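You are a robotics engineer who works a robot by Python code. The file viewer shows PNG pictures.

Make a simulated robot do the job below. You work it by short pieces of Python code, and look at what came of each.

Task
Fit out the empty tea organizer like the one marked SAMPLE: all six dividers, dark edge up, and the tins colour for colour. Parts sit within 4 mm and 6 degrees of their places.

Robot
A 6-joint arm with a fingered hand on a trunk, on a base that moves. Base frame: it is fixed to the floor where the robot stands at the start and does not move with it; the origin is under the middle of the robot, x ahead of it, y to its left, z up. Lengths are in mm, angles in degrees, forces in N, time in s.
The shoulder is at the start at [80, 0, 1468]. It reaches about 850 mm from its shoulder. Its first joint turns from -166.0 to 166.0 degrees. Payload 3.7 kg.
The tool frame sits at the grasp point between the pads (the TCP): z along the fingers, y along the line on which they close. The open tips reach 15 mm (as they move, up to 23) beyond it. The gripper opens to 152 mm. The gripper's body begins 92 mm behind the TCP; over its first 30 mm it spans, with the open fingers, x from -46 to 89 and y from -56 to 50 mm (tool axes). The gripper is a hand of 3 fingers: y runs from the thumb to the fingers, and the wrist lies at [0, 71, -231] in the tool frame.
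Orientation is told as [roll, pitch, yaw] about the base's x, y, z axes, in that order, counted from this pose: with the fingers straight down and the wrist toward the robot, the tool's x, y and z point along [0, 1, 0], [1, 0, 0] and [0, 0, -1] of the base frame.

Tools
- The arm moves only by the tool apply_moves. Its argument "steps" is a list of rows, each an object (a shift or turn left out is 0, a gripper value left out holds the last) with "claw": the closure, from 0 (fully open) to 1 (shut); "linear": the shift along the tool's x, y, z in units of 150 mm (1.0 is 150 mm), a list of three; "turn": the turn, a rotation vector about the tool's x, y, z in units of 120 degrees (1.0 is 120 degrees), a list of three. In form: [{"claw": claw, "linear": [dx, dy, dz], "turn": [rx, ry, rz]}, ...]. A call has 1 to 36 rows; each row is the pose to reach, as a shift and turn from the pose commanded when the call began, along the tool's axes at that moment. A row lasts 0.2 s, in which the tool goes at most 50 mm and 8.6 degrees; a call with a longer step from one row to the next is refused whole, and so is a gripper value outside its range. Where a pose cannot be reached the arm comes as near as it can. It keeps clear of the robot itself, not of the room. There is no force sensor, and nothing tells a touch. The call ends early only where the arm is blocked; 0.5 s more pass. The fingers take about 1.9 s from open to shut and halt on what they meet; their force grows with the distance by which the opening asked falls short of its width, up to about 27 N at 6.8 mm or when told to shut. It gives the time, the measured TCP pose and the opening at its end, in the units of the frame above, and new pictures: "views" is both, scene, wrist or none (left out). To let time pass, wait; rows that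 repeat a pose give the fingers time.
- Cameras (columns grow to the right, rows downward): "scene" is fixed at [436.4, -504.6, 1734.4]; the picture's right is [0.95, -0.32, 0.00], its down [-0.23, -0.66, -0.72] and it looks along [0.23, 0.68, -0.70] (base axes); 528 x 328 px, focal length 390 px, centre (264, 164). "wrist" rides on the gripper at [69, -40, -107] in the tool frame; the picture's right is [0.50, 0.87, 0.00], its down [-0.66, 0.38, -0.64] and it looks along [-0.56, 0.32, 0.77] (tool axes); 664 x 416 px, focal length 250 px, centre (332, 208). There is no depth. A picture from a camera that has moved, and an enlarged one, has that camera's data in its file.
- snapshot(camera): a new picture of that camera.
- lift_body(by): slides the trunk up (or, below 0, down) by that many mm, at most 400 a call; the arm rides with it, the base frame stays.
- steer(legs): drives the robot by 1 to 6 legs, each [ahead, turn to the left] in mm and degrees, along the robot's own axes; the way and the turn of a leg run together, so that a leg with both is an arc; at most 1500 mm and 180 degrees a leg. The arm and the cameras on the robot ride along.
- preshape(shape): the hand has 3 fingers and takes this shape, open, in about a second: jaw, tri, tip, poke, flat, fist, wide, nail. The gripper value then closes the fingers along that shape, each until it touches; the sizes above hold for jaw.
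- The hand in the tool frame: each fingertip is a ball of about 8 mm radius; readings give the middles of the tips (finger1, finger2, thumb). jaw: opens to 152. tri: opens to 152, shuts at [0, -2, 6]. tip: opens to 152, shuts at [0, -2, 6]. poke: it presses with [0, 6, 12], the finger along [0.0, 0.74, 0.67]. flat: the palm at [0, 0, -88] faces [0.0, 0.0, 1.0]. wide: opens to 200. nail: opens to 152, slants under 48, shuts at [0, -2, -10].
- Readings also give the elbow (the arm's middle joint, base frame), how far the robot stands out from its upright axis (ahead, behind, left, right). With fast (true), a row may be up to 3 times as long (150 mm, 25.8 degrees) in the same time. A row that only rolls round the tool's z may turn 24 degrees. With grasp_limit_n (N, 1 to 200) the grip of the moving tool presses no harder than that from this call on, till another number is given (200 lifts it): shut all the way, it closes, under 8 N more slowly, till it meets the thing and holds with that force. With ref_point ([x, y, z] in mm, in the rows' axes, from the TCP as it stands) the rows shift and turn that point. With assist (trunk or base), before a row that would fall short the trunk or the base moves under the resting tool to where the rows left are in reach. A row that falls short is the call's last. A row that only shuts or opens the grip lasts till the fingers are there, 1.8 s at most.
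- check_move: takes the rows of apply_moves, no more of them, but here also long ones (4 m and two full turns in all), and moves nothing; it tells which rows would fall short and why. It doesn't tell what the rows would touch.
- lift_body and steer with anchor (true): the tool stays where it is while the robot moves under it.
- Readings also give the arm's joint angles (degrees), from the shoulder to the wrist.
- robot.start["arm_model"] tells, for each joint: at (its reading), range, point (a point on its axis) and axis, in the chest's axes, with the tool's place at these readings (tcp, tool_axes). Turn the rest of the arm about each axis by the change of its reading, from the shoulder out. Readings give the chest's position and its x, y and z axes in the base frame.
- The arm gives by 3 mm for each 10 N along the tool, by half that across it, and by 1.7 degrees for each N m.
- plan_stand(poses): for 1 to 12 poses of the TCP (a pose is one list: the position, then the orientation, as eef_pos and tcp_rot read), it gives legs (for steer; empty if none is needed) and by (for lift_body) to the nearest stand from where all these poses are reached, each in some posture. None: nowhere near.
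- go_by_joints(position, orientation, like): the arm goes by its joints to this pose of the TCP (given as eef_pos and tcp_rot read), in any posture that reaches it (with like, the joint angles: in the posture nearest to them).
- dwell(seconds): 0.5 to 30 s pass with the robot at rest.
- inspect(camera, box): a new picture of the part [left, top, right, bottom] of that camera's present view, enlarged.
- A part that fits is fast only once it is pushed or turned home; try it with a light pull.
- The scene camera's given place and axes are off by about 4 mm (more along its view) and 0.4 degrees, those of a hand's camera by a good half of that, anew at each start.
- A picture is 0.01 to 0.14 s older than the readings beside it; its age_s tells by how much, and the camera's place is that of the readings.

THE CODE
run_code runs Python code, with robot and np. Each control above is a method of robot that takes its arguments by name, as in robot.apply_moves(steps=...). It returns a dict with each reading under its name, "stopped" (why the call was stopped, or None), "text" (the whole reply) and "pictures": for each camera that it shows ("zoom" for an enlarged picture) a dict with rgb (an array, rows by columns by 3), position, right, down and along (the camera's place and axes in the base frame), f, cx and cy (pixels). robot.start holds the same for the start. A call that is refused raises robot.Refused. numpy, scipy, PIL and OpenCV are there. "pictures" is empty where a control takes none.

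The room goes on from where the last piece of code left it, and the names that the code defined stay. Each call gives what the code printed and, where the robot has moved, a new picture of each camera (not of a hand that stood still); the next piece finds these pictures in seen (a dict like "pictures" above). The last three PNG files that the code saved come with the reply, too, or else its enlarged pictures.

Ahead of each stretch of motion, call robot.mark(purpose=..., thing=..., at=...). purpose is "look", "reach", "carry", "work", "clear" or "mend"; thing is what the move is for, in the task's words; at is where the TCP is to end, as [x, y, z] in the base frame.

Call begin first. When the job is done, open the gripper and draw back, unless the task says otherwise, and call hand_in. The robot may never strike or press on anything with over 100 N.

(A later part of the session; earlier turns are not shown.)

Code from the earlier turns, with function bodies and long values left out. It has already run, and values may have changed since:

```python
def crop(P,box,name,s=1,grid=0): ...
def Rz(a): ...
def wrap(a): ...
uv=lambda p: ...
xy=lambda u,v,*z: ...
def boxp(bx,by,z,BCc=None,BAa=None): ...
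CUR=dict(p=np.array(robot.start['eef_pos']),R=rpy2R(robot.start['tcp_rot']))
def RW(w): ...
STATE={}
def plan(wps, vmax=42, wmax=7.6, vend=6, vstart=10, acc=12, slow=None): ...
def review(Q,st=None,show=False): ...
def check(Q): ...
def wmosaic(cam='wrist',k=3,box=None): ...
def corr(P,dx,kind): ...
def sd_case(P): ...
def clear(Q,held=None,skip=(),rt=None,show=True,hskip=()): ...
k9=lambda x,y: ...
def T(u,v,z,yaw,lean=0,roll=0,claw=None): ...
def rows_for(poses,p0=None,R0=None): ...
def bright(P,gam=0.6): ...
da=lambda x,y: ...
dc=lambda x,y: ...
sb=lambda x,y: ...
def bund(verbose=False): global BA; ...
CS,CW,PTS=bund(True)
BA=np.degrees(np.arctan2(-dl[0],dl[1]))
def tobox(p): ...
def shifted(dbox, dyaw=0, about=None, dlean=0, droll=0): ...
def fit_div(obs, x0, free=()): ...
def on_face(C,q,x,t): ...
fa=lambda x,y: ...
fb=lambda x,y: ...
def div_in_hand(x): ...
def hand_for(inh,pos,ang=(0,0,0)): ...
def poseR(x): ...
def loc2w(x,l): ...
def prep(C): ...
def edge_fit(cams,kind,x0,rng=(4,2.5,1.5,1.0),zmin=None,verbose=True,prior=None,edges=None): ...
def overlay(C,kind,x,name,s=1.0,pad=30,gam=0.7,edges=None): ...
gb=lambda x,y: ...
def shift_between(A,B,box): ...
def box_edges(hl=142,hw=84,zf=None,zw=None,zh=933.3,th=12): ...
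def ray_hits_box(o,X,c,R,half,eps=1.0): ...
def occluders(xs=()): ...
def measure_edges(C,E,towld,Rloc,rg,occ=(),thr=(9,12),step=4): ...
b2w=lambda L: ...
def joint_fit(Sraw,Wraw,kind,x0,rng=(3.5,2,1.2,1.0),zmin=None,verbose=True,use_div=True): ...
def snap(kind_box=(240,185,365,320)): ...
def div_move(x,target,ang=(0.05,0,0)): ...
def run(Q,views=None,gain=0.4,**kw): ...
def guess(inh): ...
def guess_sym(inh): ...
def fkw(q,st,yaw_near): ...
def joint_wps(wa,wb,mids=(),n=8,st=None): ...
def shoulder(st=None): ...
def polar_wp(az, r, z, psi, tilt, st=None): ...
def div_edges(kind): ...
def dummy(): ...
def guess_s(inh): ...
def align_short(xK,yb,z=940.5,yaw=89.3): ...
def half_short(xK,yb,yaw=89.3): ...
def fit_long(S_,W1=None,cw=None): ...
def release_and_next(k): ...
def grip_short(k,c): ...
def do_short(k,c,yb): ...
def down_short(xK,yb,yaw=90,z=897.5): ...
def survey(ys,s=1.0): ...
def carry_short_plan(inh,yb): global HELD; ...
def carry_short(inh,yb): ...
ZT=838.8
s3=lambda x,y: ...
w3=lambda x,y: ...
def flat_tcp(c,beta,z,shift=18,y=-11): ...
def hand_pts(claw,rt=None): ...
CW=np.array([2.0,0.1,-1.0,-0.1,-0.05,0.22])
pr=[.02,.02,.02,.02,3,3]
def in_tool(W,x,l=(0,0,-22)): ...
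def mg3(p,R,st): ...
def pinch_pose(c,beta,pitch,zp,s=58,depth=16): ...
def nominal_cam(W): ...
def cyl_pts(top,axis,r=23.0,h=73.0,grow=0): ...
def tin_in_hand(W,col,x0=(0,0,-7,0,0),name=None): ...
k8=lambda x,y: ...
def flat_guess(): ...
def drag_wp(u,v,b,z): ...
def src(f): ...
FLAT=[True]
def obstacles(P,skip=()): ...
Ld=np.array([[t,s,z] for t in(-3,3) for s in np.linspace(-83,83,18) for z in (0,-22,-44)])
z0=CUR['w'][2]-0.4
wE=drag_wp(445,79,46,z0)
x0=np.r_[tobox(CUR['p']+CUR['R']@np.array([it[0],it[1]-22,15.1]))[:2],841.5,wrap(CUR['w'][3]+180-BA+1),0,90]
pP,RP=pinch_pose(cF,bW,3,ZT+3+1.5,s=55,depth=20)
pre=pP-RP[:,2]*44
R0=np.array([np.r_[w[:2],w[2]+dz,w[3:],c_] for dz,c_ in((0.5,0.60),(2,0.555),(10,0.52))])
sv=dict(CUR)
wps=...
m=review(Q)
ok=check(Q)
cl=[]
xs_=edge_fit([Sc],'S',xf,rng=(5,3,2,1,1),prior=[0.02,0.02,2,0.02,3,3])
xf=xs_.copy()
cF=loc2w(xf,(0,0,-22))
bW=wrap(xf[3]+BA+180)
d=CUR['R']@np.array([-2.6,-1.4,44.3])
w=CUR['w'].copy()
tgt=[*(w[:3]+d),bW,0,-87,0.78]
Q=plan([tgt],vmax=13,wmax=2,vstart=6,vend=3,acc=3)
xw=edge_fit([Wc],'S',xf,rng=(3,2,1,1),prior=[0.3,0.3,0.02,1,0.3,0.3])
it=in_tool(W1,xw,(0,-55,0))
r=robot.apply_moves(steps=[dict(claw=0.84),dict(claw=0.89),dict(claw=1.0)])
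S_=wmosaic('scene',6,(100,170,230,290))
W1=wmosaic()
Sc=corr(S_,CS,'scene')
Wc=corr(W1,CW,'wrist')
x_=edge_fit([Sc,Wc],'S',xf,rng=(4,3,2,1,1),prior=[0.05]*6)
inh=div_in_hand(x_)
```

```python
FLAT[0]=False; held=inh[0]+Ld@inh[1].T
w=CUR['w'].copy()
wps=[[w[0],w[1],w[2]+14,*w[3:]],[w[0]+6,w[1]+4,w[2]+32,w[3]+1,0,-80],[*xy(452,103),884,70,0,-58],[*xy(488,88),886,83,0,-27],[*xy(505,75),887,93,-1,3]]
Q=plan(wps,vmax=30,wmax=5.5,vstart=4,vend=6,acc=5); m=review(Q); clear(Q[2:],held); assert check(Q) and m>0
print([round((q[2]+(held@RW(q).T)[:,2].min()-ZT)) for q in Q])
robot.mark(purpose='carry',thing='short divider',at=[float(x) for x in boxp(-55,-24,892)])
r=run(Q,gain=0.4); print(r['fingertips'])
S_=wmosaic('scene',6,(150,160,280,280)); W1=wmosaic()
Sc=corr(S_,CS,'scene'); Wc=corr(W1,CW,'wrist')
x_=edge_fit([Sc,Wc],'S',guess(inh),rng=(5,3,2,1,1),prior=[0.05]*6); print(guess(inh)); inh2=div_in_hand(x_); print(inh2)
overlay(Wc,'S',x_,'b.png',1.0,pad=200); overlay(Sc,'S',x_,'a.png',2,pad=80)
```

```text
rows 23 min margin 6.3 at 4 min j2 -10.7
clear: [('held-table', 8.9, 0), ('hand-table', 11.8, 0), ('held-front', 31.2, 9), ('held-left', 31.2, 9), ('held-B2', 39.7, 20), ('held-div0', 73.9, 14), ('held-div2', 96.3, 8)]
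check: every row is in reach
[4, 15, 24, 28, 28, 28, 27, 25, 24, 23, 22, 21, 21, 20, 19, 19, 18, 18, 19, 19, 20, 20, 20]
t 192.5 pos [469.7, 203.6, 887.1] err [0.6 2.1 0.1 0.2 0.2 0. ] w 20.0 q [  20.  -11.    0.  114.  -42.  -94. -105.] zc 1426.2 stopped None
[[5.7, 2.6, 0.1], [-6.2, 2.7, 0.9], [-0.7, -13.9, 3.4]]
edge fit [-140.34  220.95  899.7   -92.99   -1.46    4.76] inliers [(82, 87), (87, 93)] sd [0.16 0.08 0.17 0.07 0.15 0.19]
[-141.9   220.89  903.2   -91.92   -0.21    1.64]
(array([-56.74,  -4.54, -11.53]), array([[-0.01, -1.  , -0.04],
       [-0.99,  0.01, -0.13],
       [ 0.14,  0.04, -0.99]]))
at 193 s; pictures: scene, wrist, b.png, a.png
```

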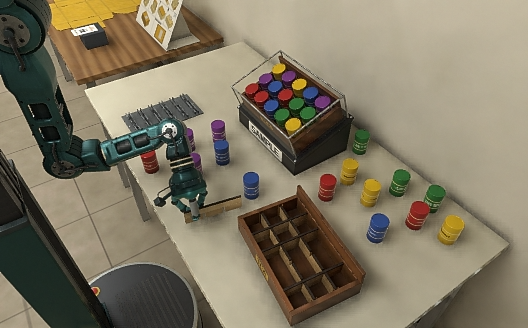

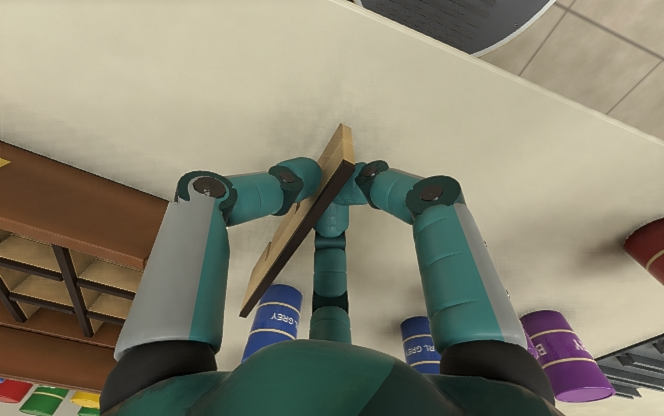

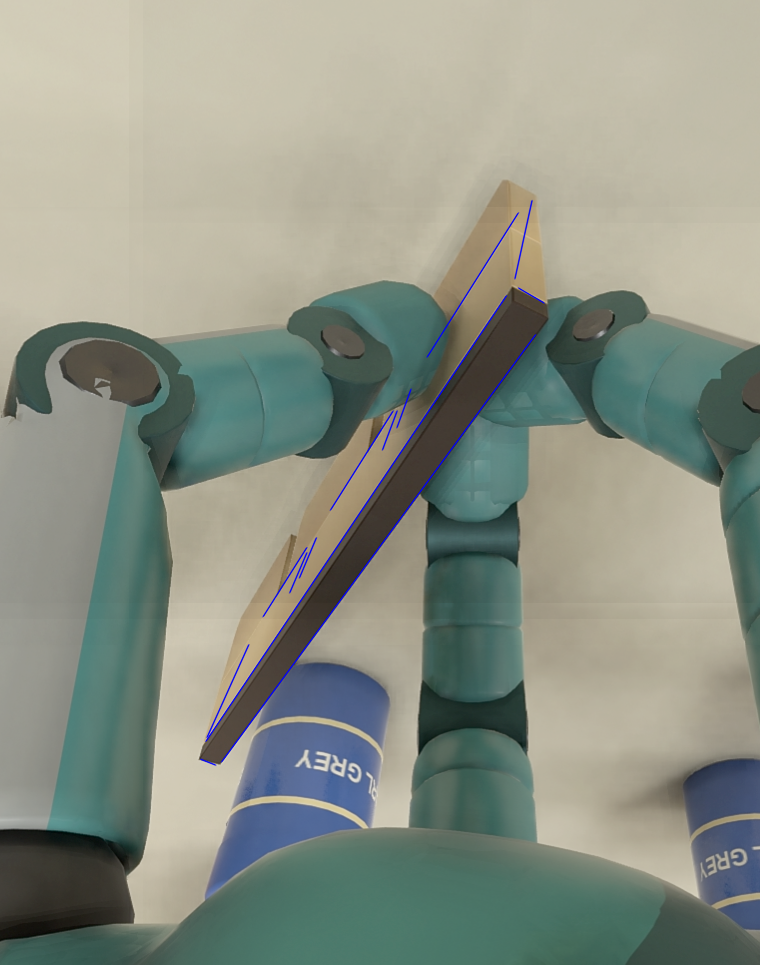

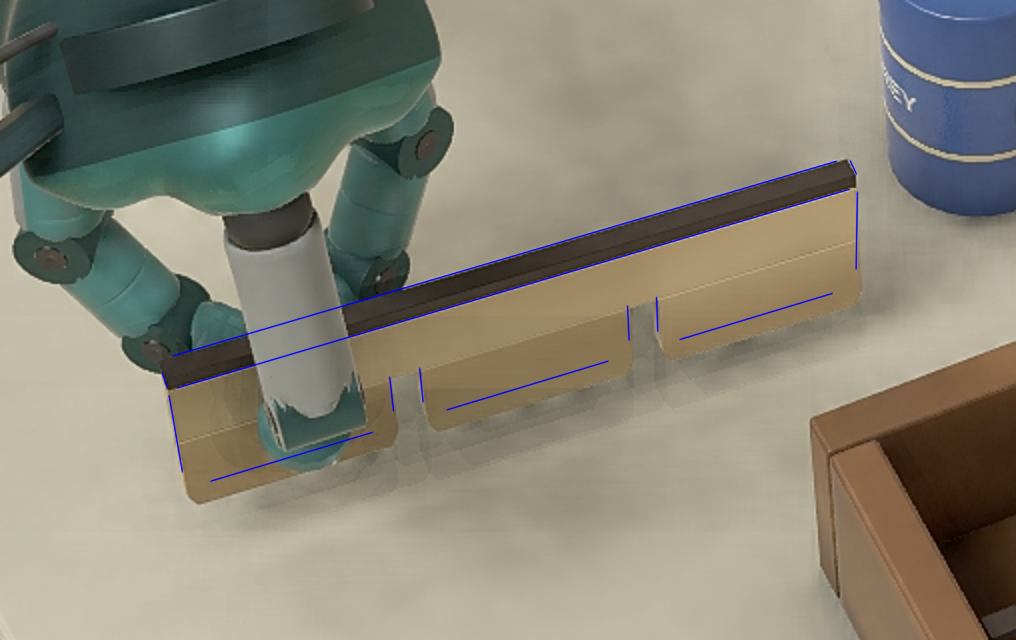

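```python
x0=x_.copy(); x0[5]=-3
x_=edge_fit([Sc,Wc],'S',x0,rng=(3,2,1,1),prior=[0.05]*6); inh2=div_in_hand(x_); print(inh2,in_tool(W1,x_,(0,-55,0)))
overlay(Wc,'S',x_,'b.png',1.0,pad=200); overlay(Sc,'S',x_,'a.png',2,pad=80)
inh=inh2; held=inh[0]+Ld@inh[1].T
wH=hand_for(inh,(-8,-29.4,952),(-90,0,0)); print(wH,uv(wH[:3]))
w=CUR['w'].copy()
wps=[[*xy(508,62),925,w[3]+1,wH[4],1],[*xy(535,-20),950,96,wH[4],wH[5]],[*xy(578,-150),947,wH[3],wH[4],wH[5]],list(wH)]
Q=plan(wps,vmax=32,wmax=6,vstart=6,vend=5,acc=7); m=review(Q); clear(Q,held); check(Q)
```

```text
edge fit [-140.62  221.4   899.55  -93.01   -1.48   -3.64] inliers [(92, 92), (93, 95)] sd [0.1  0.08 0.15 0.07 0.14 0.27]
(array([-56.43,  -4.1 , -11.41]), array([[-0.01, -1.  , -0.04],
       [-1.  ,  0.01,  0.01],
       [-0.01,  0.04, -1.  ]])) [ -0.4   -5.67 -14.85]
[630.86 -33.14 938.33  95.95  -2.36  -0.66] [ 601.46 -193.16  938.33]
rows 14 min margin 18.3 at 2 min j2 -10.6
clear: [('held-front', 11.2, 13), ('held-hiback', 11.5, 13), ('held-back', 14.4, 13), ('held-div0', 16.2, 13), ('held-div1', 16.2, 13), ('held-table', 17.7, 0), ('held-left', 19.9, 4)]
check: every row is in reach
at 193 s; pictures: scene, wrist, b.png, a.png
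```

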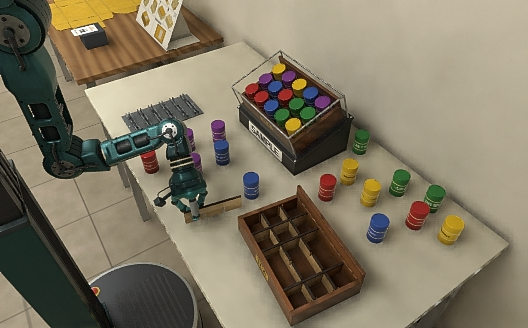

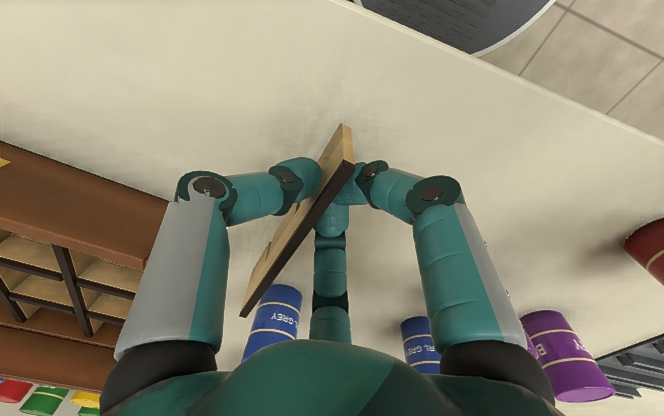

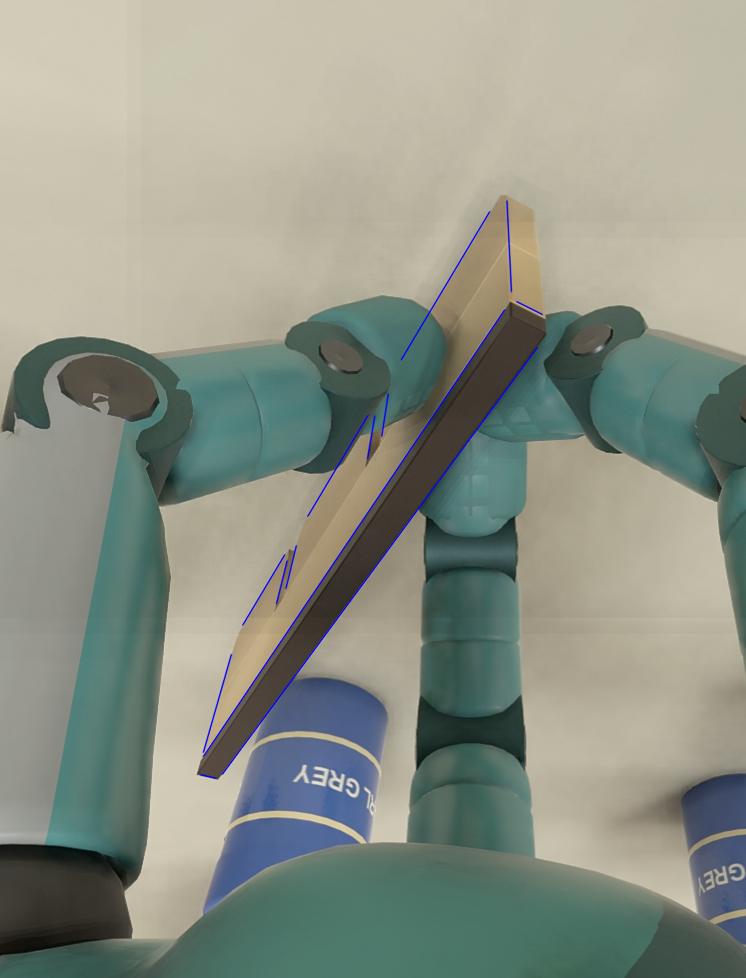

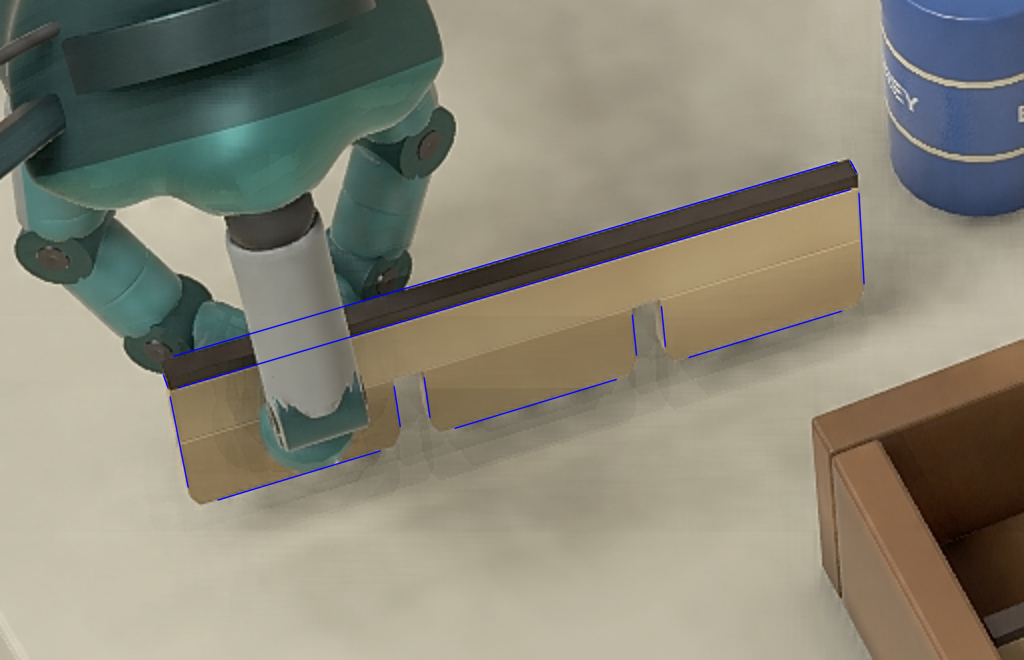

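```python
r=run(Q,gain=0.4); print(r['fingertips'])
S_,W1=snap(); print(guess(inh))
xK,cw=joint_fit(S_,W1,'S',guess(inh)); print(div_in_hand(xK))
overlay(corr(S_,CS,'scene'),'S',xK,'a.png',1.6,pad=80); overlay(corr(W1,cw,'wrist'),'S',xK,'b.png',1.0,pad=200)
```

```text
t 195.8 pos [631.0, -32.7, 938.8] err [ 0.1  0.4  0.5 -0.3  0.1 -0. ] w 20.0 q [  49.   32.    0.   70.  -29.  -74. -129.] zc 1426.2 stopped None
[[5.7, 2.6, 0.1], [-5.1, 3.7, 1.0], [-0.7, -13.9, 3.4]]
[ -7.93 -29.34 952.17 -90.11  -0.02   0.02]
div [ -9.43 -29.95 952.04 -90.26  -0.36   0.04] sd [0.16 0.17 0.29 0.06 0.13 0.1 ] 
   cam [ 3.38  0.73 -1.6  -0.1  -0.17  0.24] [('S', 96, 99), ('W', 110, 111), ('W', 222, 243), ('W', 18, 18), ('W', 23, 29), ('W', 24, 24), ('W', 11, 11), ('W', 14, 14)]
(array([-54.93,  -4.73, -11.36]), array([[-0.01, -1.  , -0.05],
       [-1.  ,  0.01,  0.01],
       [-0.01,  0.05, -1.  ]]))
at 196 s; pictures: scene, wrist, a.png, b.png
```

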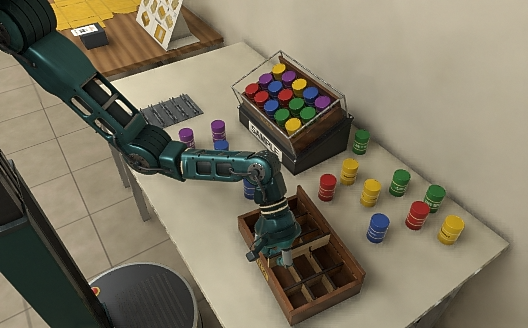

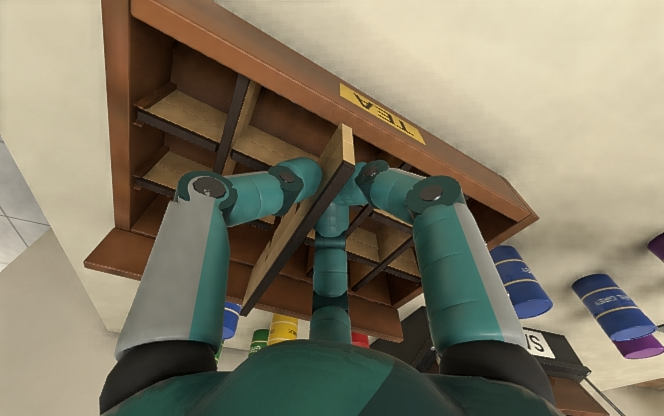

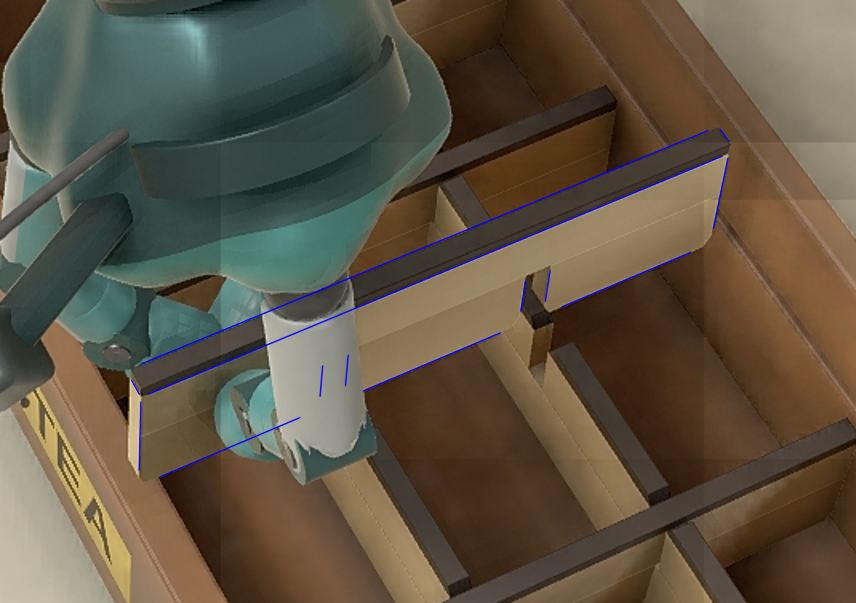

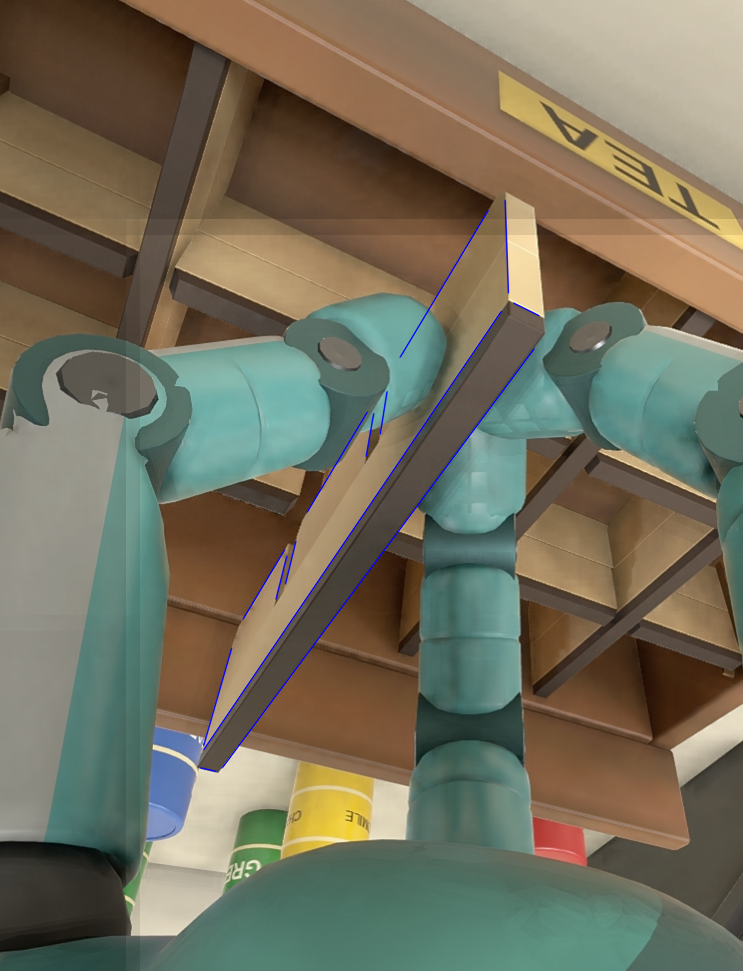

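```python
xK=align_short(xK,-29.7,z=941.5,yaw=-90)
print(STATE['r']['fingertips'])
```

```text
t 197.1 pos [640.6, -30.9, 929.1] err [ 0.2  0.9  1.5  0.1 -0.1  0.3] w 20.0 q [  49.   32.    0.   66.  -29.  -70. -127.] zc 1426.2 stopped None
div [  0.69 -29.42 942.32 -89.78   0.03  -0.29] sd [0.16 0.17 0.31 0.07 0.14 0.12] 
   cam [ 3.55 -0.7  -2.48 -0.02 -0.11  0.22] [('S', 82, 87), ('W', 93, 94), ('W', 234, 253), ('W', 15, 15), ('W', 27, 27), ('W', 26, 26), ('W', 12, 12), ('W', 15, 15)]
[[5.7, 2.6, 0.1], [-5.1, 3.7, 1.0], [-0.7, -13.9, 3.4]]
at 197 s; pictures: scene, wrist, a.png
```

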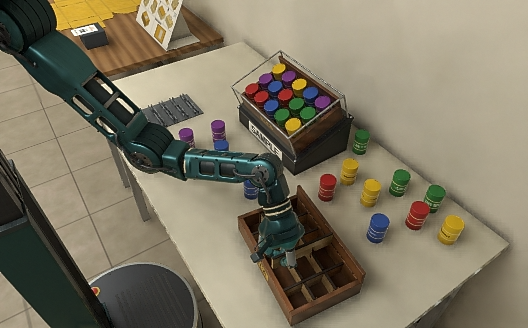

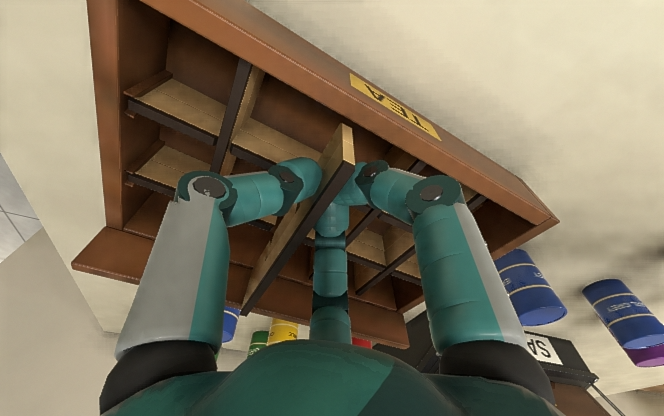

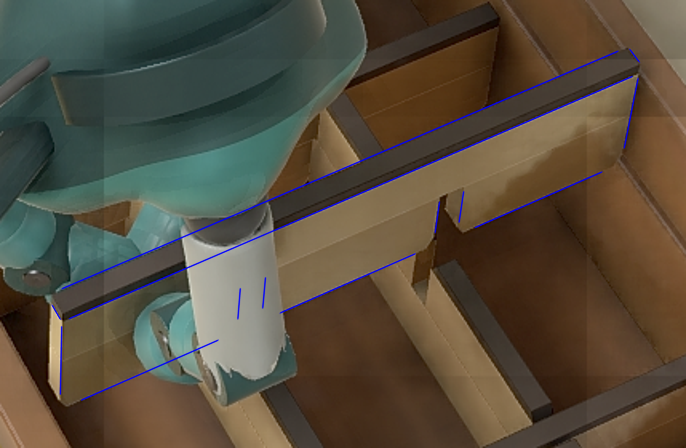

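```python
xK=half_short(xK,-29.7,yaw=-90); print(div_in_hand(xK),STATE['r']['fingertips'])
```

```text
t 198.6 pos [639.5, -32.9, 905.4] err [-0.4 -1.4  0.4  0.3 -0.1  0. ] w 20.0 q [  49.   33.    0.   60.  -30.  -66. -124.] zc 1426.2 stopped None
div [  0.35 -29.63 918.87 -89.78   0.16   0.18] sd [0.19 0.19 0.36 0.08 0.17 0.12] 
   cam [ 2.57 -0.73 -0.92 -0.1  -0.06  0.18] [('S', 87, 88), ('W', 83, 84), ('W', 193, 208), ('W', 17, 18), ('W', 31, 31), ('W', 25, 25), ('W', 15, 16), ('W', 12, 13)]
(array([-55.9 ,  -4.37, -11.14]), array([[-0.02, -1.  , -0.05],
       [-1.  ,  0.02,  0.01],
       [-0.01,  0.05, -1.  ]])) [[5.7, 2.6, 0.1], [-5.1, 3.7, 1.0], [-0.7, -13.9, 3.4]]
at 199 s; pictures: scene, wrist, a.png
```

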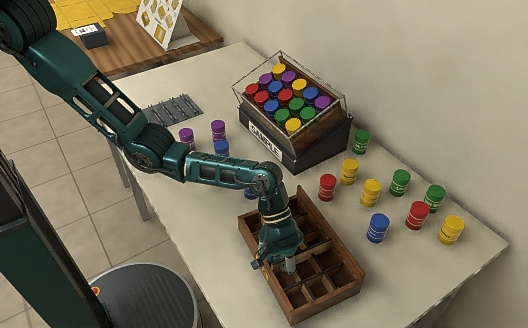

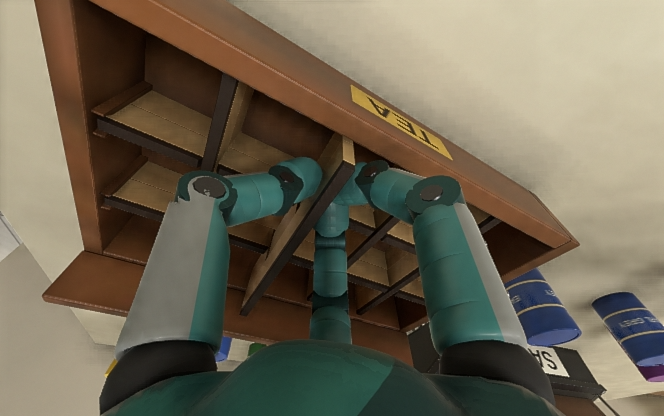

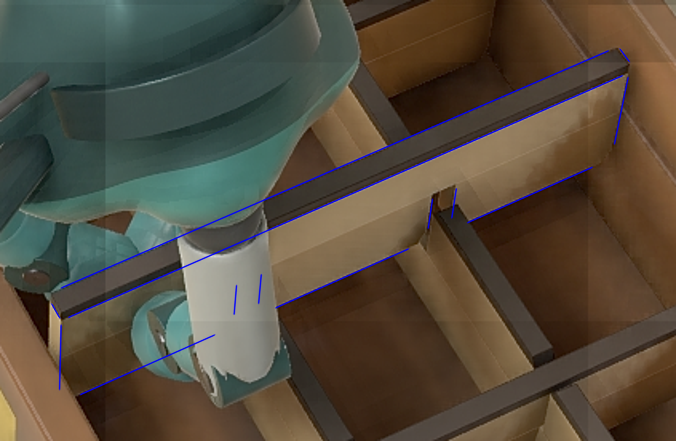

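```python
xK=down_short(xK,-29.7,yaw=-90,z=908); print(div_in_hand(xK),STATE['r']['fingertips'])
crop(W1,(600,200,1400,1000),'b.png',1)
```

```text
t 199.4 pos [639.8, -32.7, 895.3] err [ 0.2 -0.7  0.9 -0.1 -0.2  0.3] w 20.0 q [  49.   33.    0.   57.  -31.  -64. -122.] zc 1426.3 stopped None
div [  0.18 -29.88 908.84 -89.91   0.12  -0.43] sd [0.23 0.2  0.39 0.09 0.19 0.12] 
   cam [ 2.68 -0.63 -0.56 -0.02  0.06  0.26] [('S', 83, 86), ('W', 76, 77), ('W', 182, 197), ('W', 22, 23), ('W', 32, 32), ('W', 24, 24), ('W', 16, 16), ('W', 12, 12)]
(array([-55.87,  -4.24, -11.53]), array([[-0.02, -1.  , -0.04],
       [-1.  ,  0.02,  0.02],
       [-0.02,  0.04, -1.  ]])) [[5.7, 2.6, 0.1], [-6.4, 3.8, 1.3], [-0.7, -13.9, 3.4]]
at 199 s; pictures: scene, wrist, a.png, b.png
```

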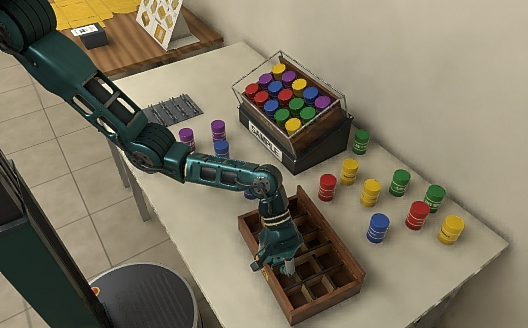

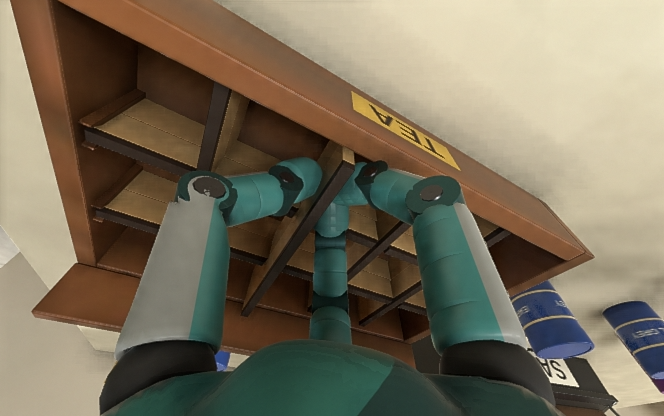

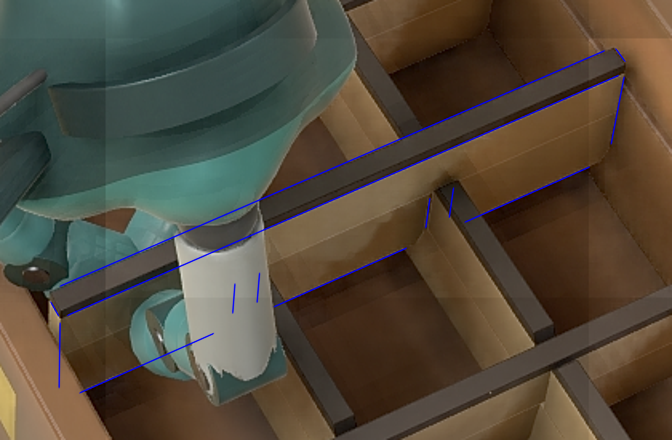

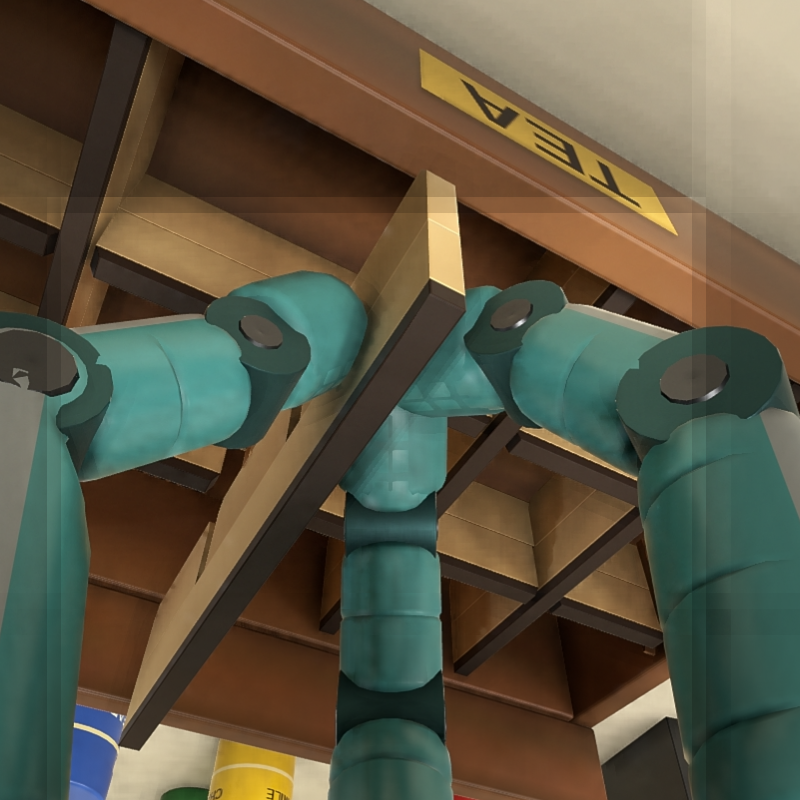

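```python
w=CUR['w'].copy()
robot.mark(purpose='clear',thing='short divider',at=[float(w[0]),float(w[1]),float(w[2]+25)])
R0=np.array([np.r_[w[:2],w[2]+dz,w[3:],c_] for dz,c_ in((0,0.86),(3,0.85),(11,0.845),(26,0.84))])
r=run(R0,gain=0); print(r['fingertips'])
S_,W1=snap()
xK,cw=joint_fit(S_,W1,'S',[0.2,-29.7,892.6,-90,0,0])
overlay(corr(S_,CS,'scene'),'S',xK,'a.png',1.6,pad=80); overlay(corr(W1,cw,'wrist'),'S',xK,'b.png',1.0,pad=200)
```

```text
t 200.6 pos [640.4, -32.1, 920.3] err [ 0.7  0.2 -0.5 -0.1 -0.   0.2] w 23.9 q [  49.   32.    0.   64.  -30.  -69. -125.] zc 1426.2 stopped None
[[7.3, 4.8, 0.7], [-7.5, 4.1, 1.0], [-0.4, -15.7, 3.6]]
div [ 74.73 -26.46 882.8  -85.97  -9.05  49.04] sd [3.34 0.52 1.12 0.57 1.5  8.2 ] 
   cam [ 2.68  0.52 -0.32 -0.13 -0.1   0.2 ] [('S', 9, 9), ('W', 10, 15), ('W', 214, 239), ('W', 19, 19), ('W', 31, 31), ('W', 24, 25), ('W', 13, 13), ('W', 13, 13)]
at 201 s; pictures: scene, wrist, a.png, b.png
```

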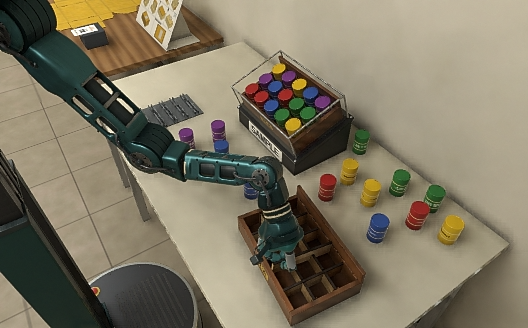

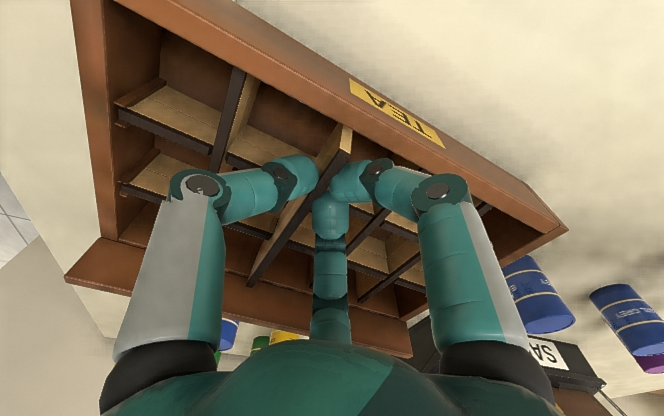

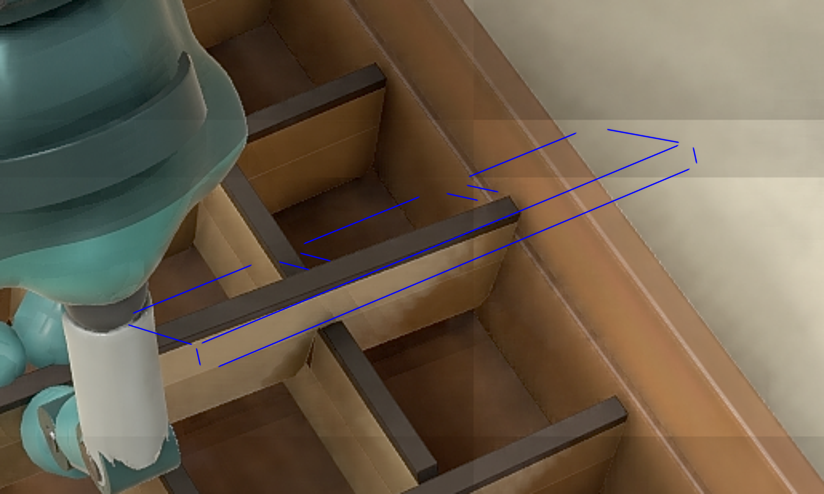

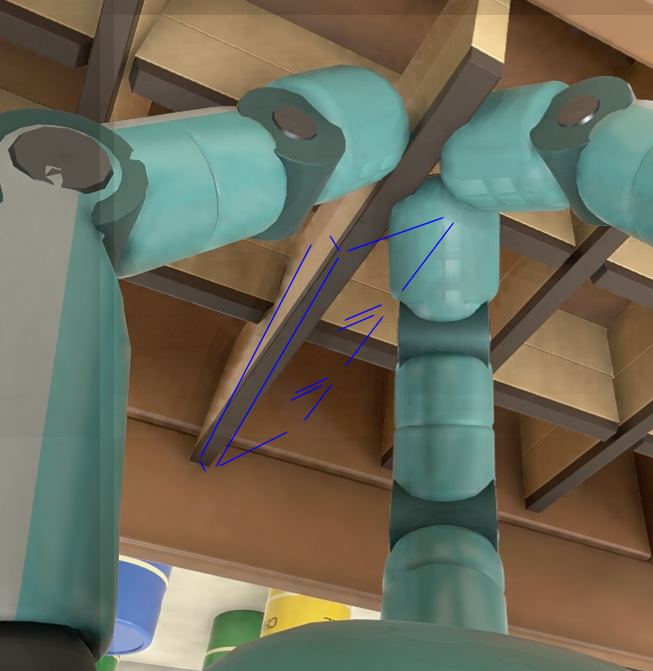

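```python
for tilt in (-6,6):
    xK,cw=joint_fit(S_,W1,'S',[0.2,-29.7,913,-90,tilt,0],rng=(5,3.5,2,1.2,1.0))
    if tilt==-6: xa,cwa=xK,cw
overlay(corr(S_,CS,'scene'),'S',xa,'a.png',1.6,pad=80); overlay(corr(W1,cwa,'wrist'),'S',xa,'b.png',1.0,pad=200)
print(STATE['r']['text'])
```

```text
div [  2.37 -31.38 913.26 -90.64  -4.43   3.19] sd [0.19 0.17 0.34 0.07 0.16 0.12] 
   cam [ 2.68  0.47 -0.3  -0.13 -0.1   0.2 ] [('S', 73, 74), ('W', 79, 79), ('W', 214, 239), ('W', 19, 19), ('W', 31, 31), ('W', 25, 25), ('W', 13, 13), ('W', 13, 13)]
div [  2.37 -31.39 913.28 -90.64  -4.43   3.19] sd [0.19 0.17 0.33 0.07 0.16 0.12] 
   cam [ 2.68  0.46 -0.3  -0.14 -0.1   0.2 ] [('S', 73, 74), ('W', 78, 79), ('W', 214, 239), ('W', 19, 19), ('W', 31, 31), ('W', 25, 25), ('W', 13, 13), ('W', 13, 13)]
clock: 200.6
eef_pos: [640.4, -32.1, 920.3]
tcp_rot: [-2.7, -0.3, 95.7]
gripper_width: 23.9
shape: jaw
fingertips: [[7.3, 4.8, 0.7], [-7.5, 4.1, 1.0], [-0.4, -15.7, 3.6]]
joint angles: [48.8, 32.5, 0.0, 63.5, -29.7, -69.0, -125.3]
elbow: [403.3, 189.3, 1161.6]
joints allow a turn about the tool's z of: [50.0, -30.0]
trunk travel left (down, up): [-787.0, 53.0]
robot x, y, heading: [153.1, 290.6, 14.1]
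stands out: [452.0, 268.0, 304.0, 496.0]
chest position: [150.9, 287.3, 1426.2]
chest axes: [[0.9696, 0.2447, 0.0], [-0.2447, 0.9696, 0.0001], [0.0001, -0.0001, 1.0]]
at 201 s; pictures: a.png, b.png
```

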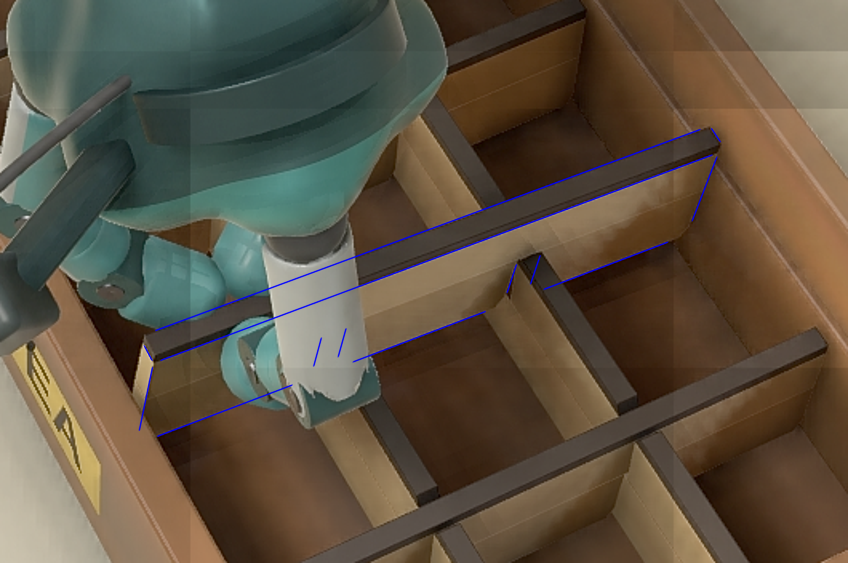

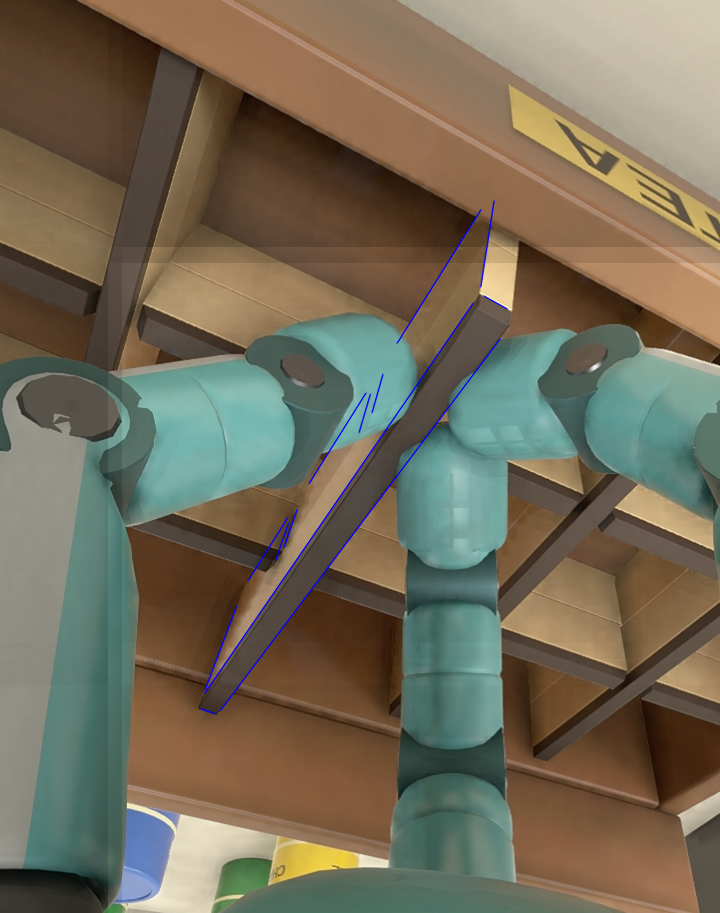

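```python
w=CUR['w'].copy(); d=Rz(BA)@np.array([-1.0,1.3,0])
Q=plan([[w[0]+d[0],w[1]+d[1],w[2]-2,*w[3:]],[w[0]+d[0]*1.5,w[1]+d[1]*1.1,w[2]-12,*w[3:]]],vmax=4,wmax=1,vstart=2,vend=3,acc=1); print(len(Q))
robot.mark(purpose='mend',thing='short divider',at=[float(x) for x in Q[-1][:3]])
r=run(Q,gain=0); print(r['fingertips'])
S_,W1=snap()
res=[joint_fit(S_,W1,'S',[0.2,-29.7,z_,-90,0,0],rng=(5,3.5,2,1.2,1.0)) for z_ in (892.6,905)]
crop(bright(S_,.7),(1500,1300,2100,1800),'a.png',1.6); crop(W1,(600,200,1400,1000),'b.png',1)
```

```text
4
t 201.9 pos [639.8, -32.0, 907.8] err [ 1.9 -1.  -1.  -0.1 -0.   0.2] w 24.0 q [  49.   32.    0.   61.  -30.  -67. -124.] zc 1426.2 stopped None
[[7.7, 3.8, 0.0], [-7.5, 4.1, 1.0], [-0.6, -16.2, 3.5]]
div [  1.75 -30.25 903.76 -90.81  -2.98   2.42] sd [0.23 0.18 0.35 0.09 0.19 0.12] 
   cam [ 1.54  0.52 -1.15 -0.06 -0.08  0.19] [('S', 68, 73), ('W', 75, 76), ('W', 181, 202), ('W', 17, 18), ('W', 33, 33), ('W', 25, 25), ('W', 15, 15), ('W', 11, 11)]
div [  1.73 -30.25 903.78 -90.82  -2.98   2.42] sd [0.23 0.18 0.35 0.09 0.19 0.12] 
   cam [ 1.54  0.53 -1.15 -0.06 -0.07  0.2 ] [('S', 68, 73), ('W', 75, 76), ('W', 182, 202), ('W', 17, 18), ('W', 33, 33), ('W', 25, 25), ('W', 15, 15), ('W', 11, 11)]
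at 202 s; pictures: scene, wrist, a.png, b.png
```

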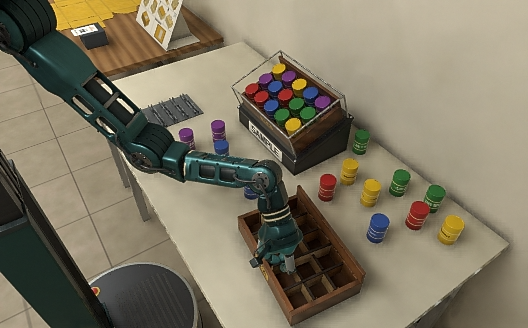

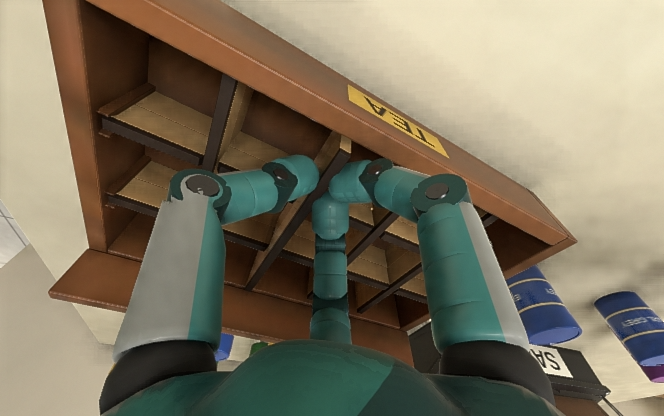

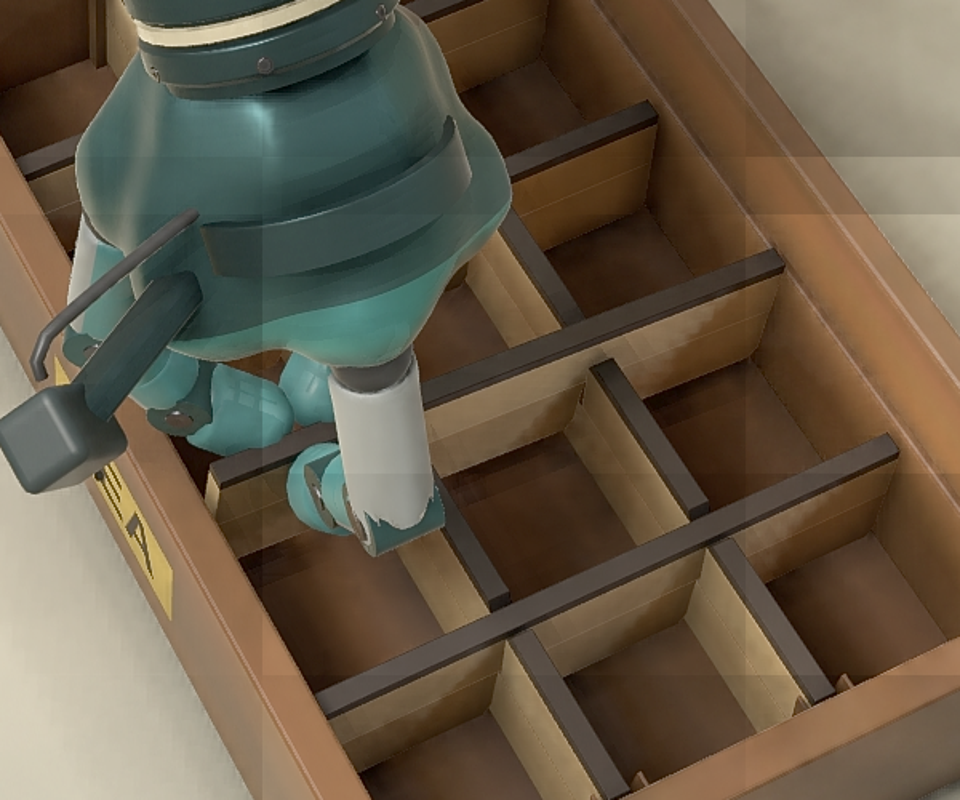

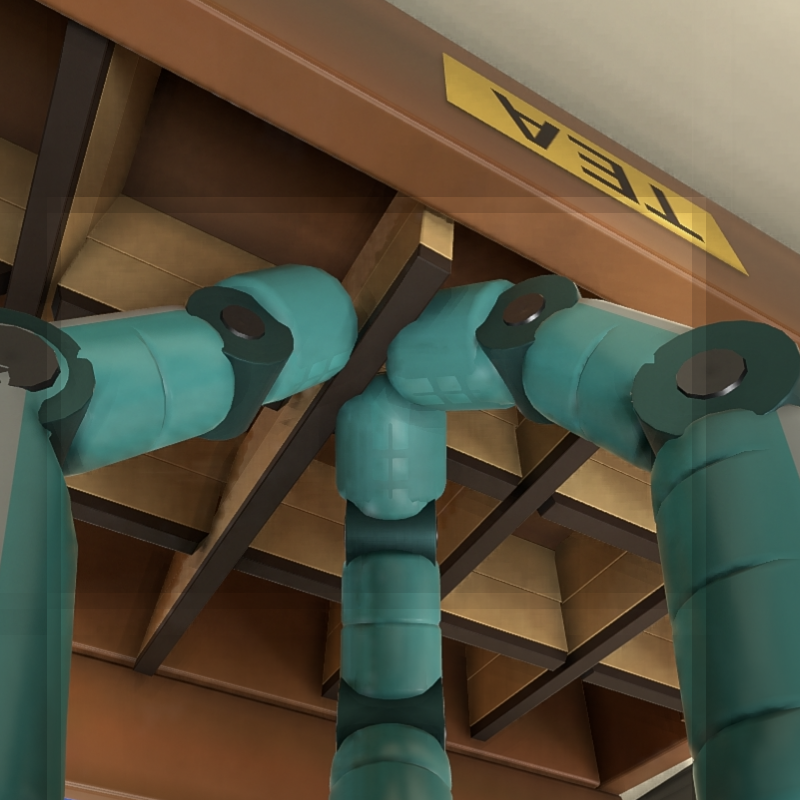

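```python
w=CUR['w'].copy(); d=Rz(BA)@np.array([-2.0,1.0,0])
Q=plan([[w[0]+d[0],w[1]+d[1],w[2]-12,*w[3:]]],vmax=4,wmax=1,vstart=3,vend=3,acc=1); print(len(Q))
robot.mark(purpose='work',thing='short divider',at=[float(x) for x in Q[-1][:3]])
r=run(Q,gain=0); print(r['fingertips'])
S_,W1=snap()
xK,cw=joint_fit(S_,W1,'S',[0.2,-29.7,894,-90,0,0],rng=(4,3,2,1.2,1.0))
crop(bright(S_,.7),(1500,1300,2100,1800),'a.png',1.6); crop(W1,(600,200,1400,1000),'b.png',1)
```

```text
4
t 203.2 pos [636.0, -30.3, 897.4] err [ 0.2 -0.1  0.6  0.  -0.   0.2] w 24.1 q [  49.   32.    0.   60.  -31.  -65. -123.] zc 1426.2 stopped None
[[7.7, 3.8, 0.0], [-7.6, 3.2, 0.9], [-0.1, -15.9, 3.4]]
div [ -0.33 -29.53 896.72 -91.36  -1.17  -0.14] sd [0.22 0.2  0.39 0.1  0.2  0.19] 
   cam [ 1.75 -2.25 -1.62 -0.23 -0.18  0.11] [('S', 65, 69), ('W', 62, 63), ('W', 175, 191), ('W', 20, 21), ('W', 32, 36), ('W', 23, 23), ('W', 17, 17), ('W', 1, 12)]
at 203 s; pictures: scene, wrist, a.png, b.png
```

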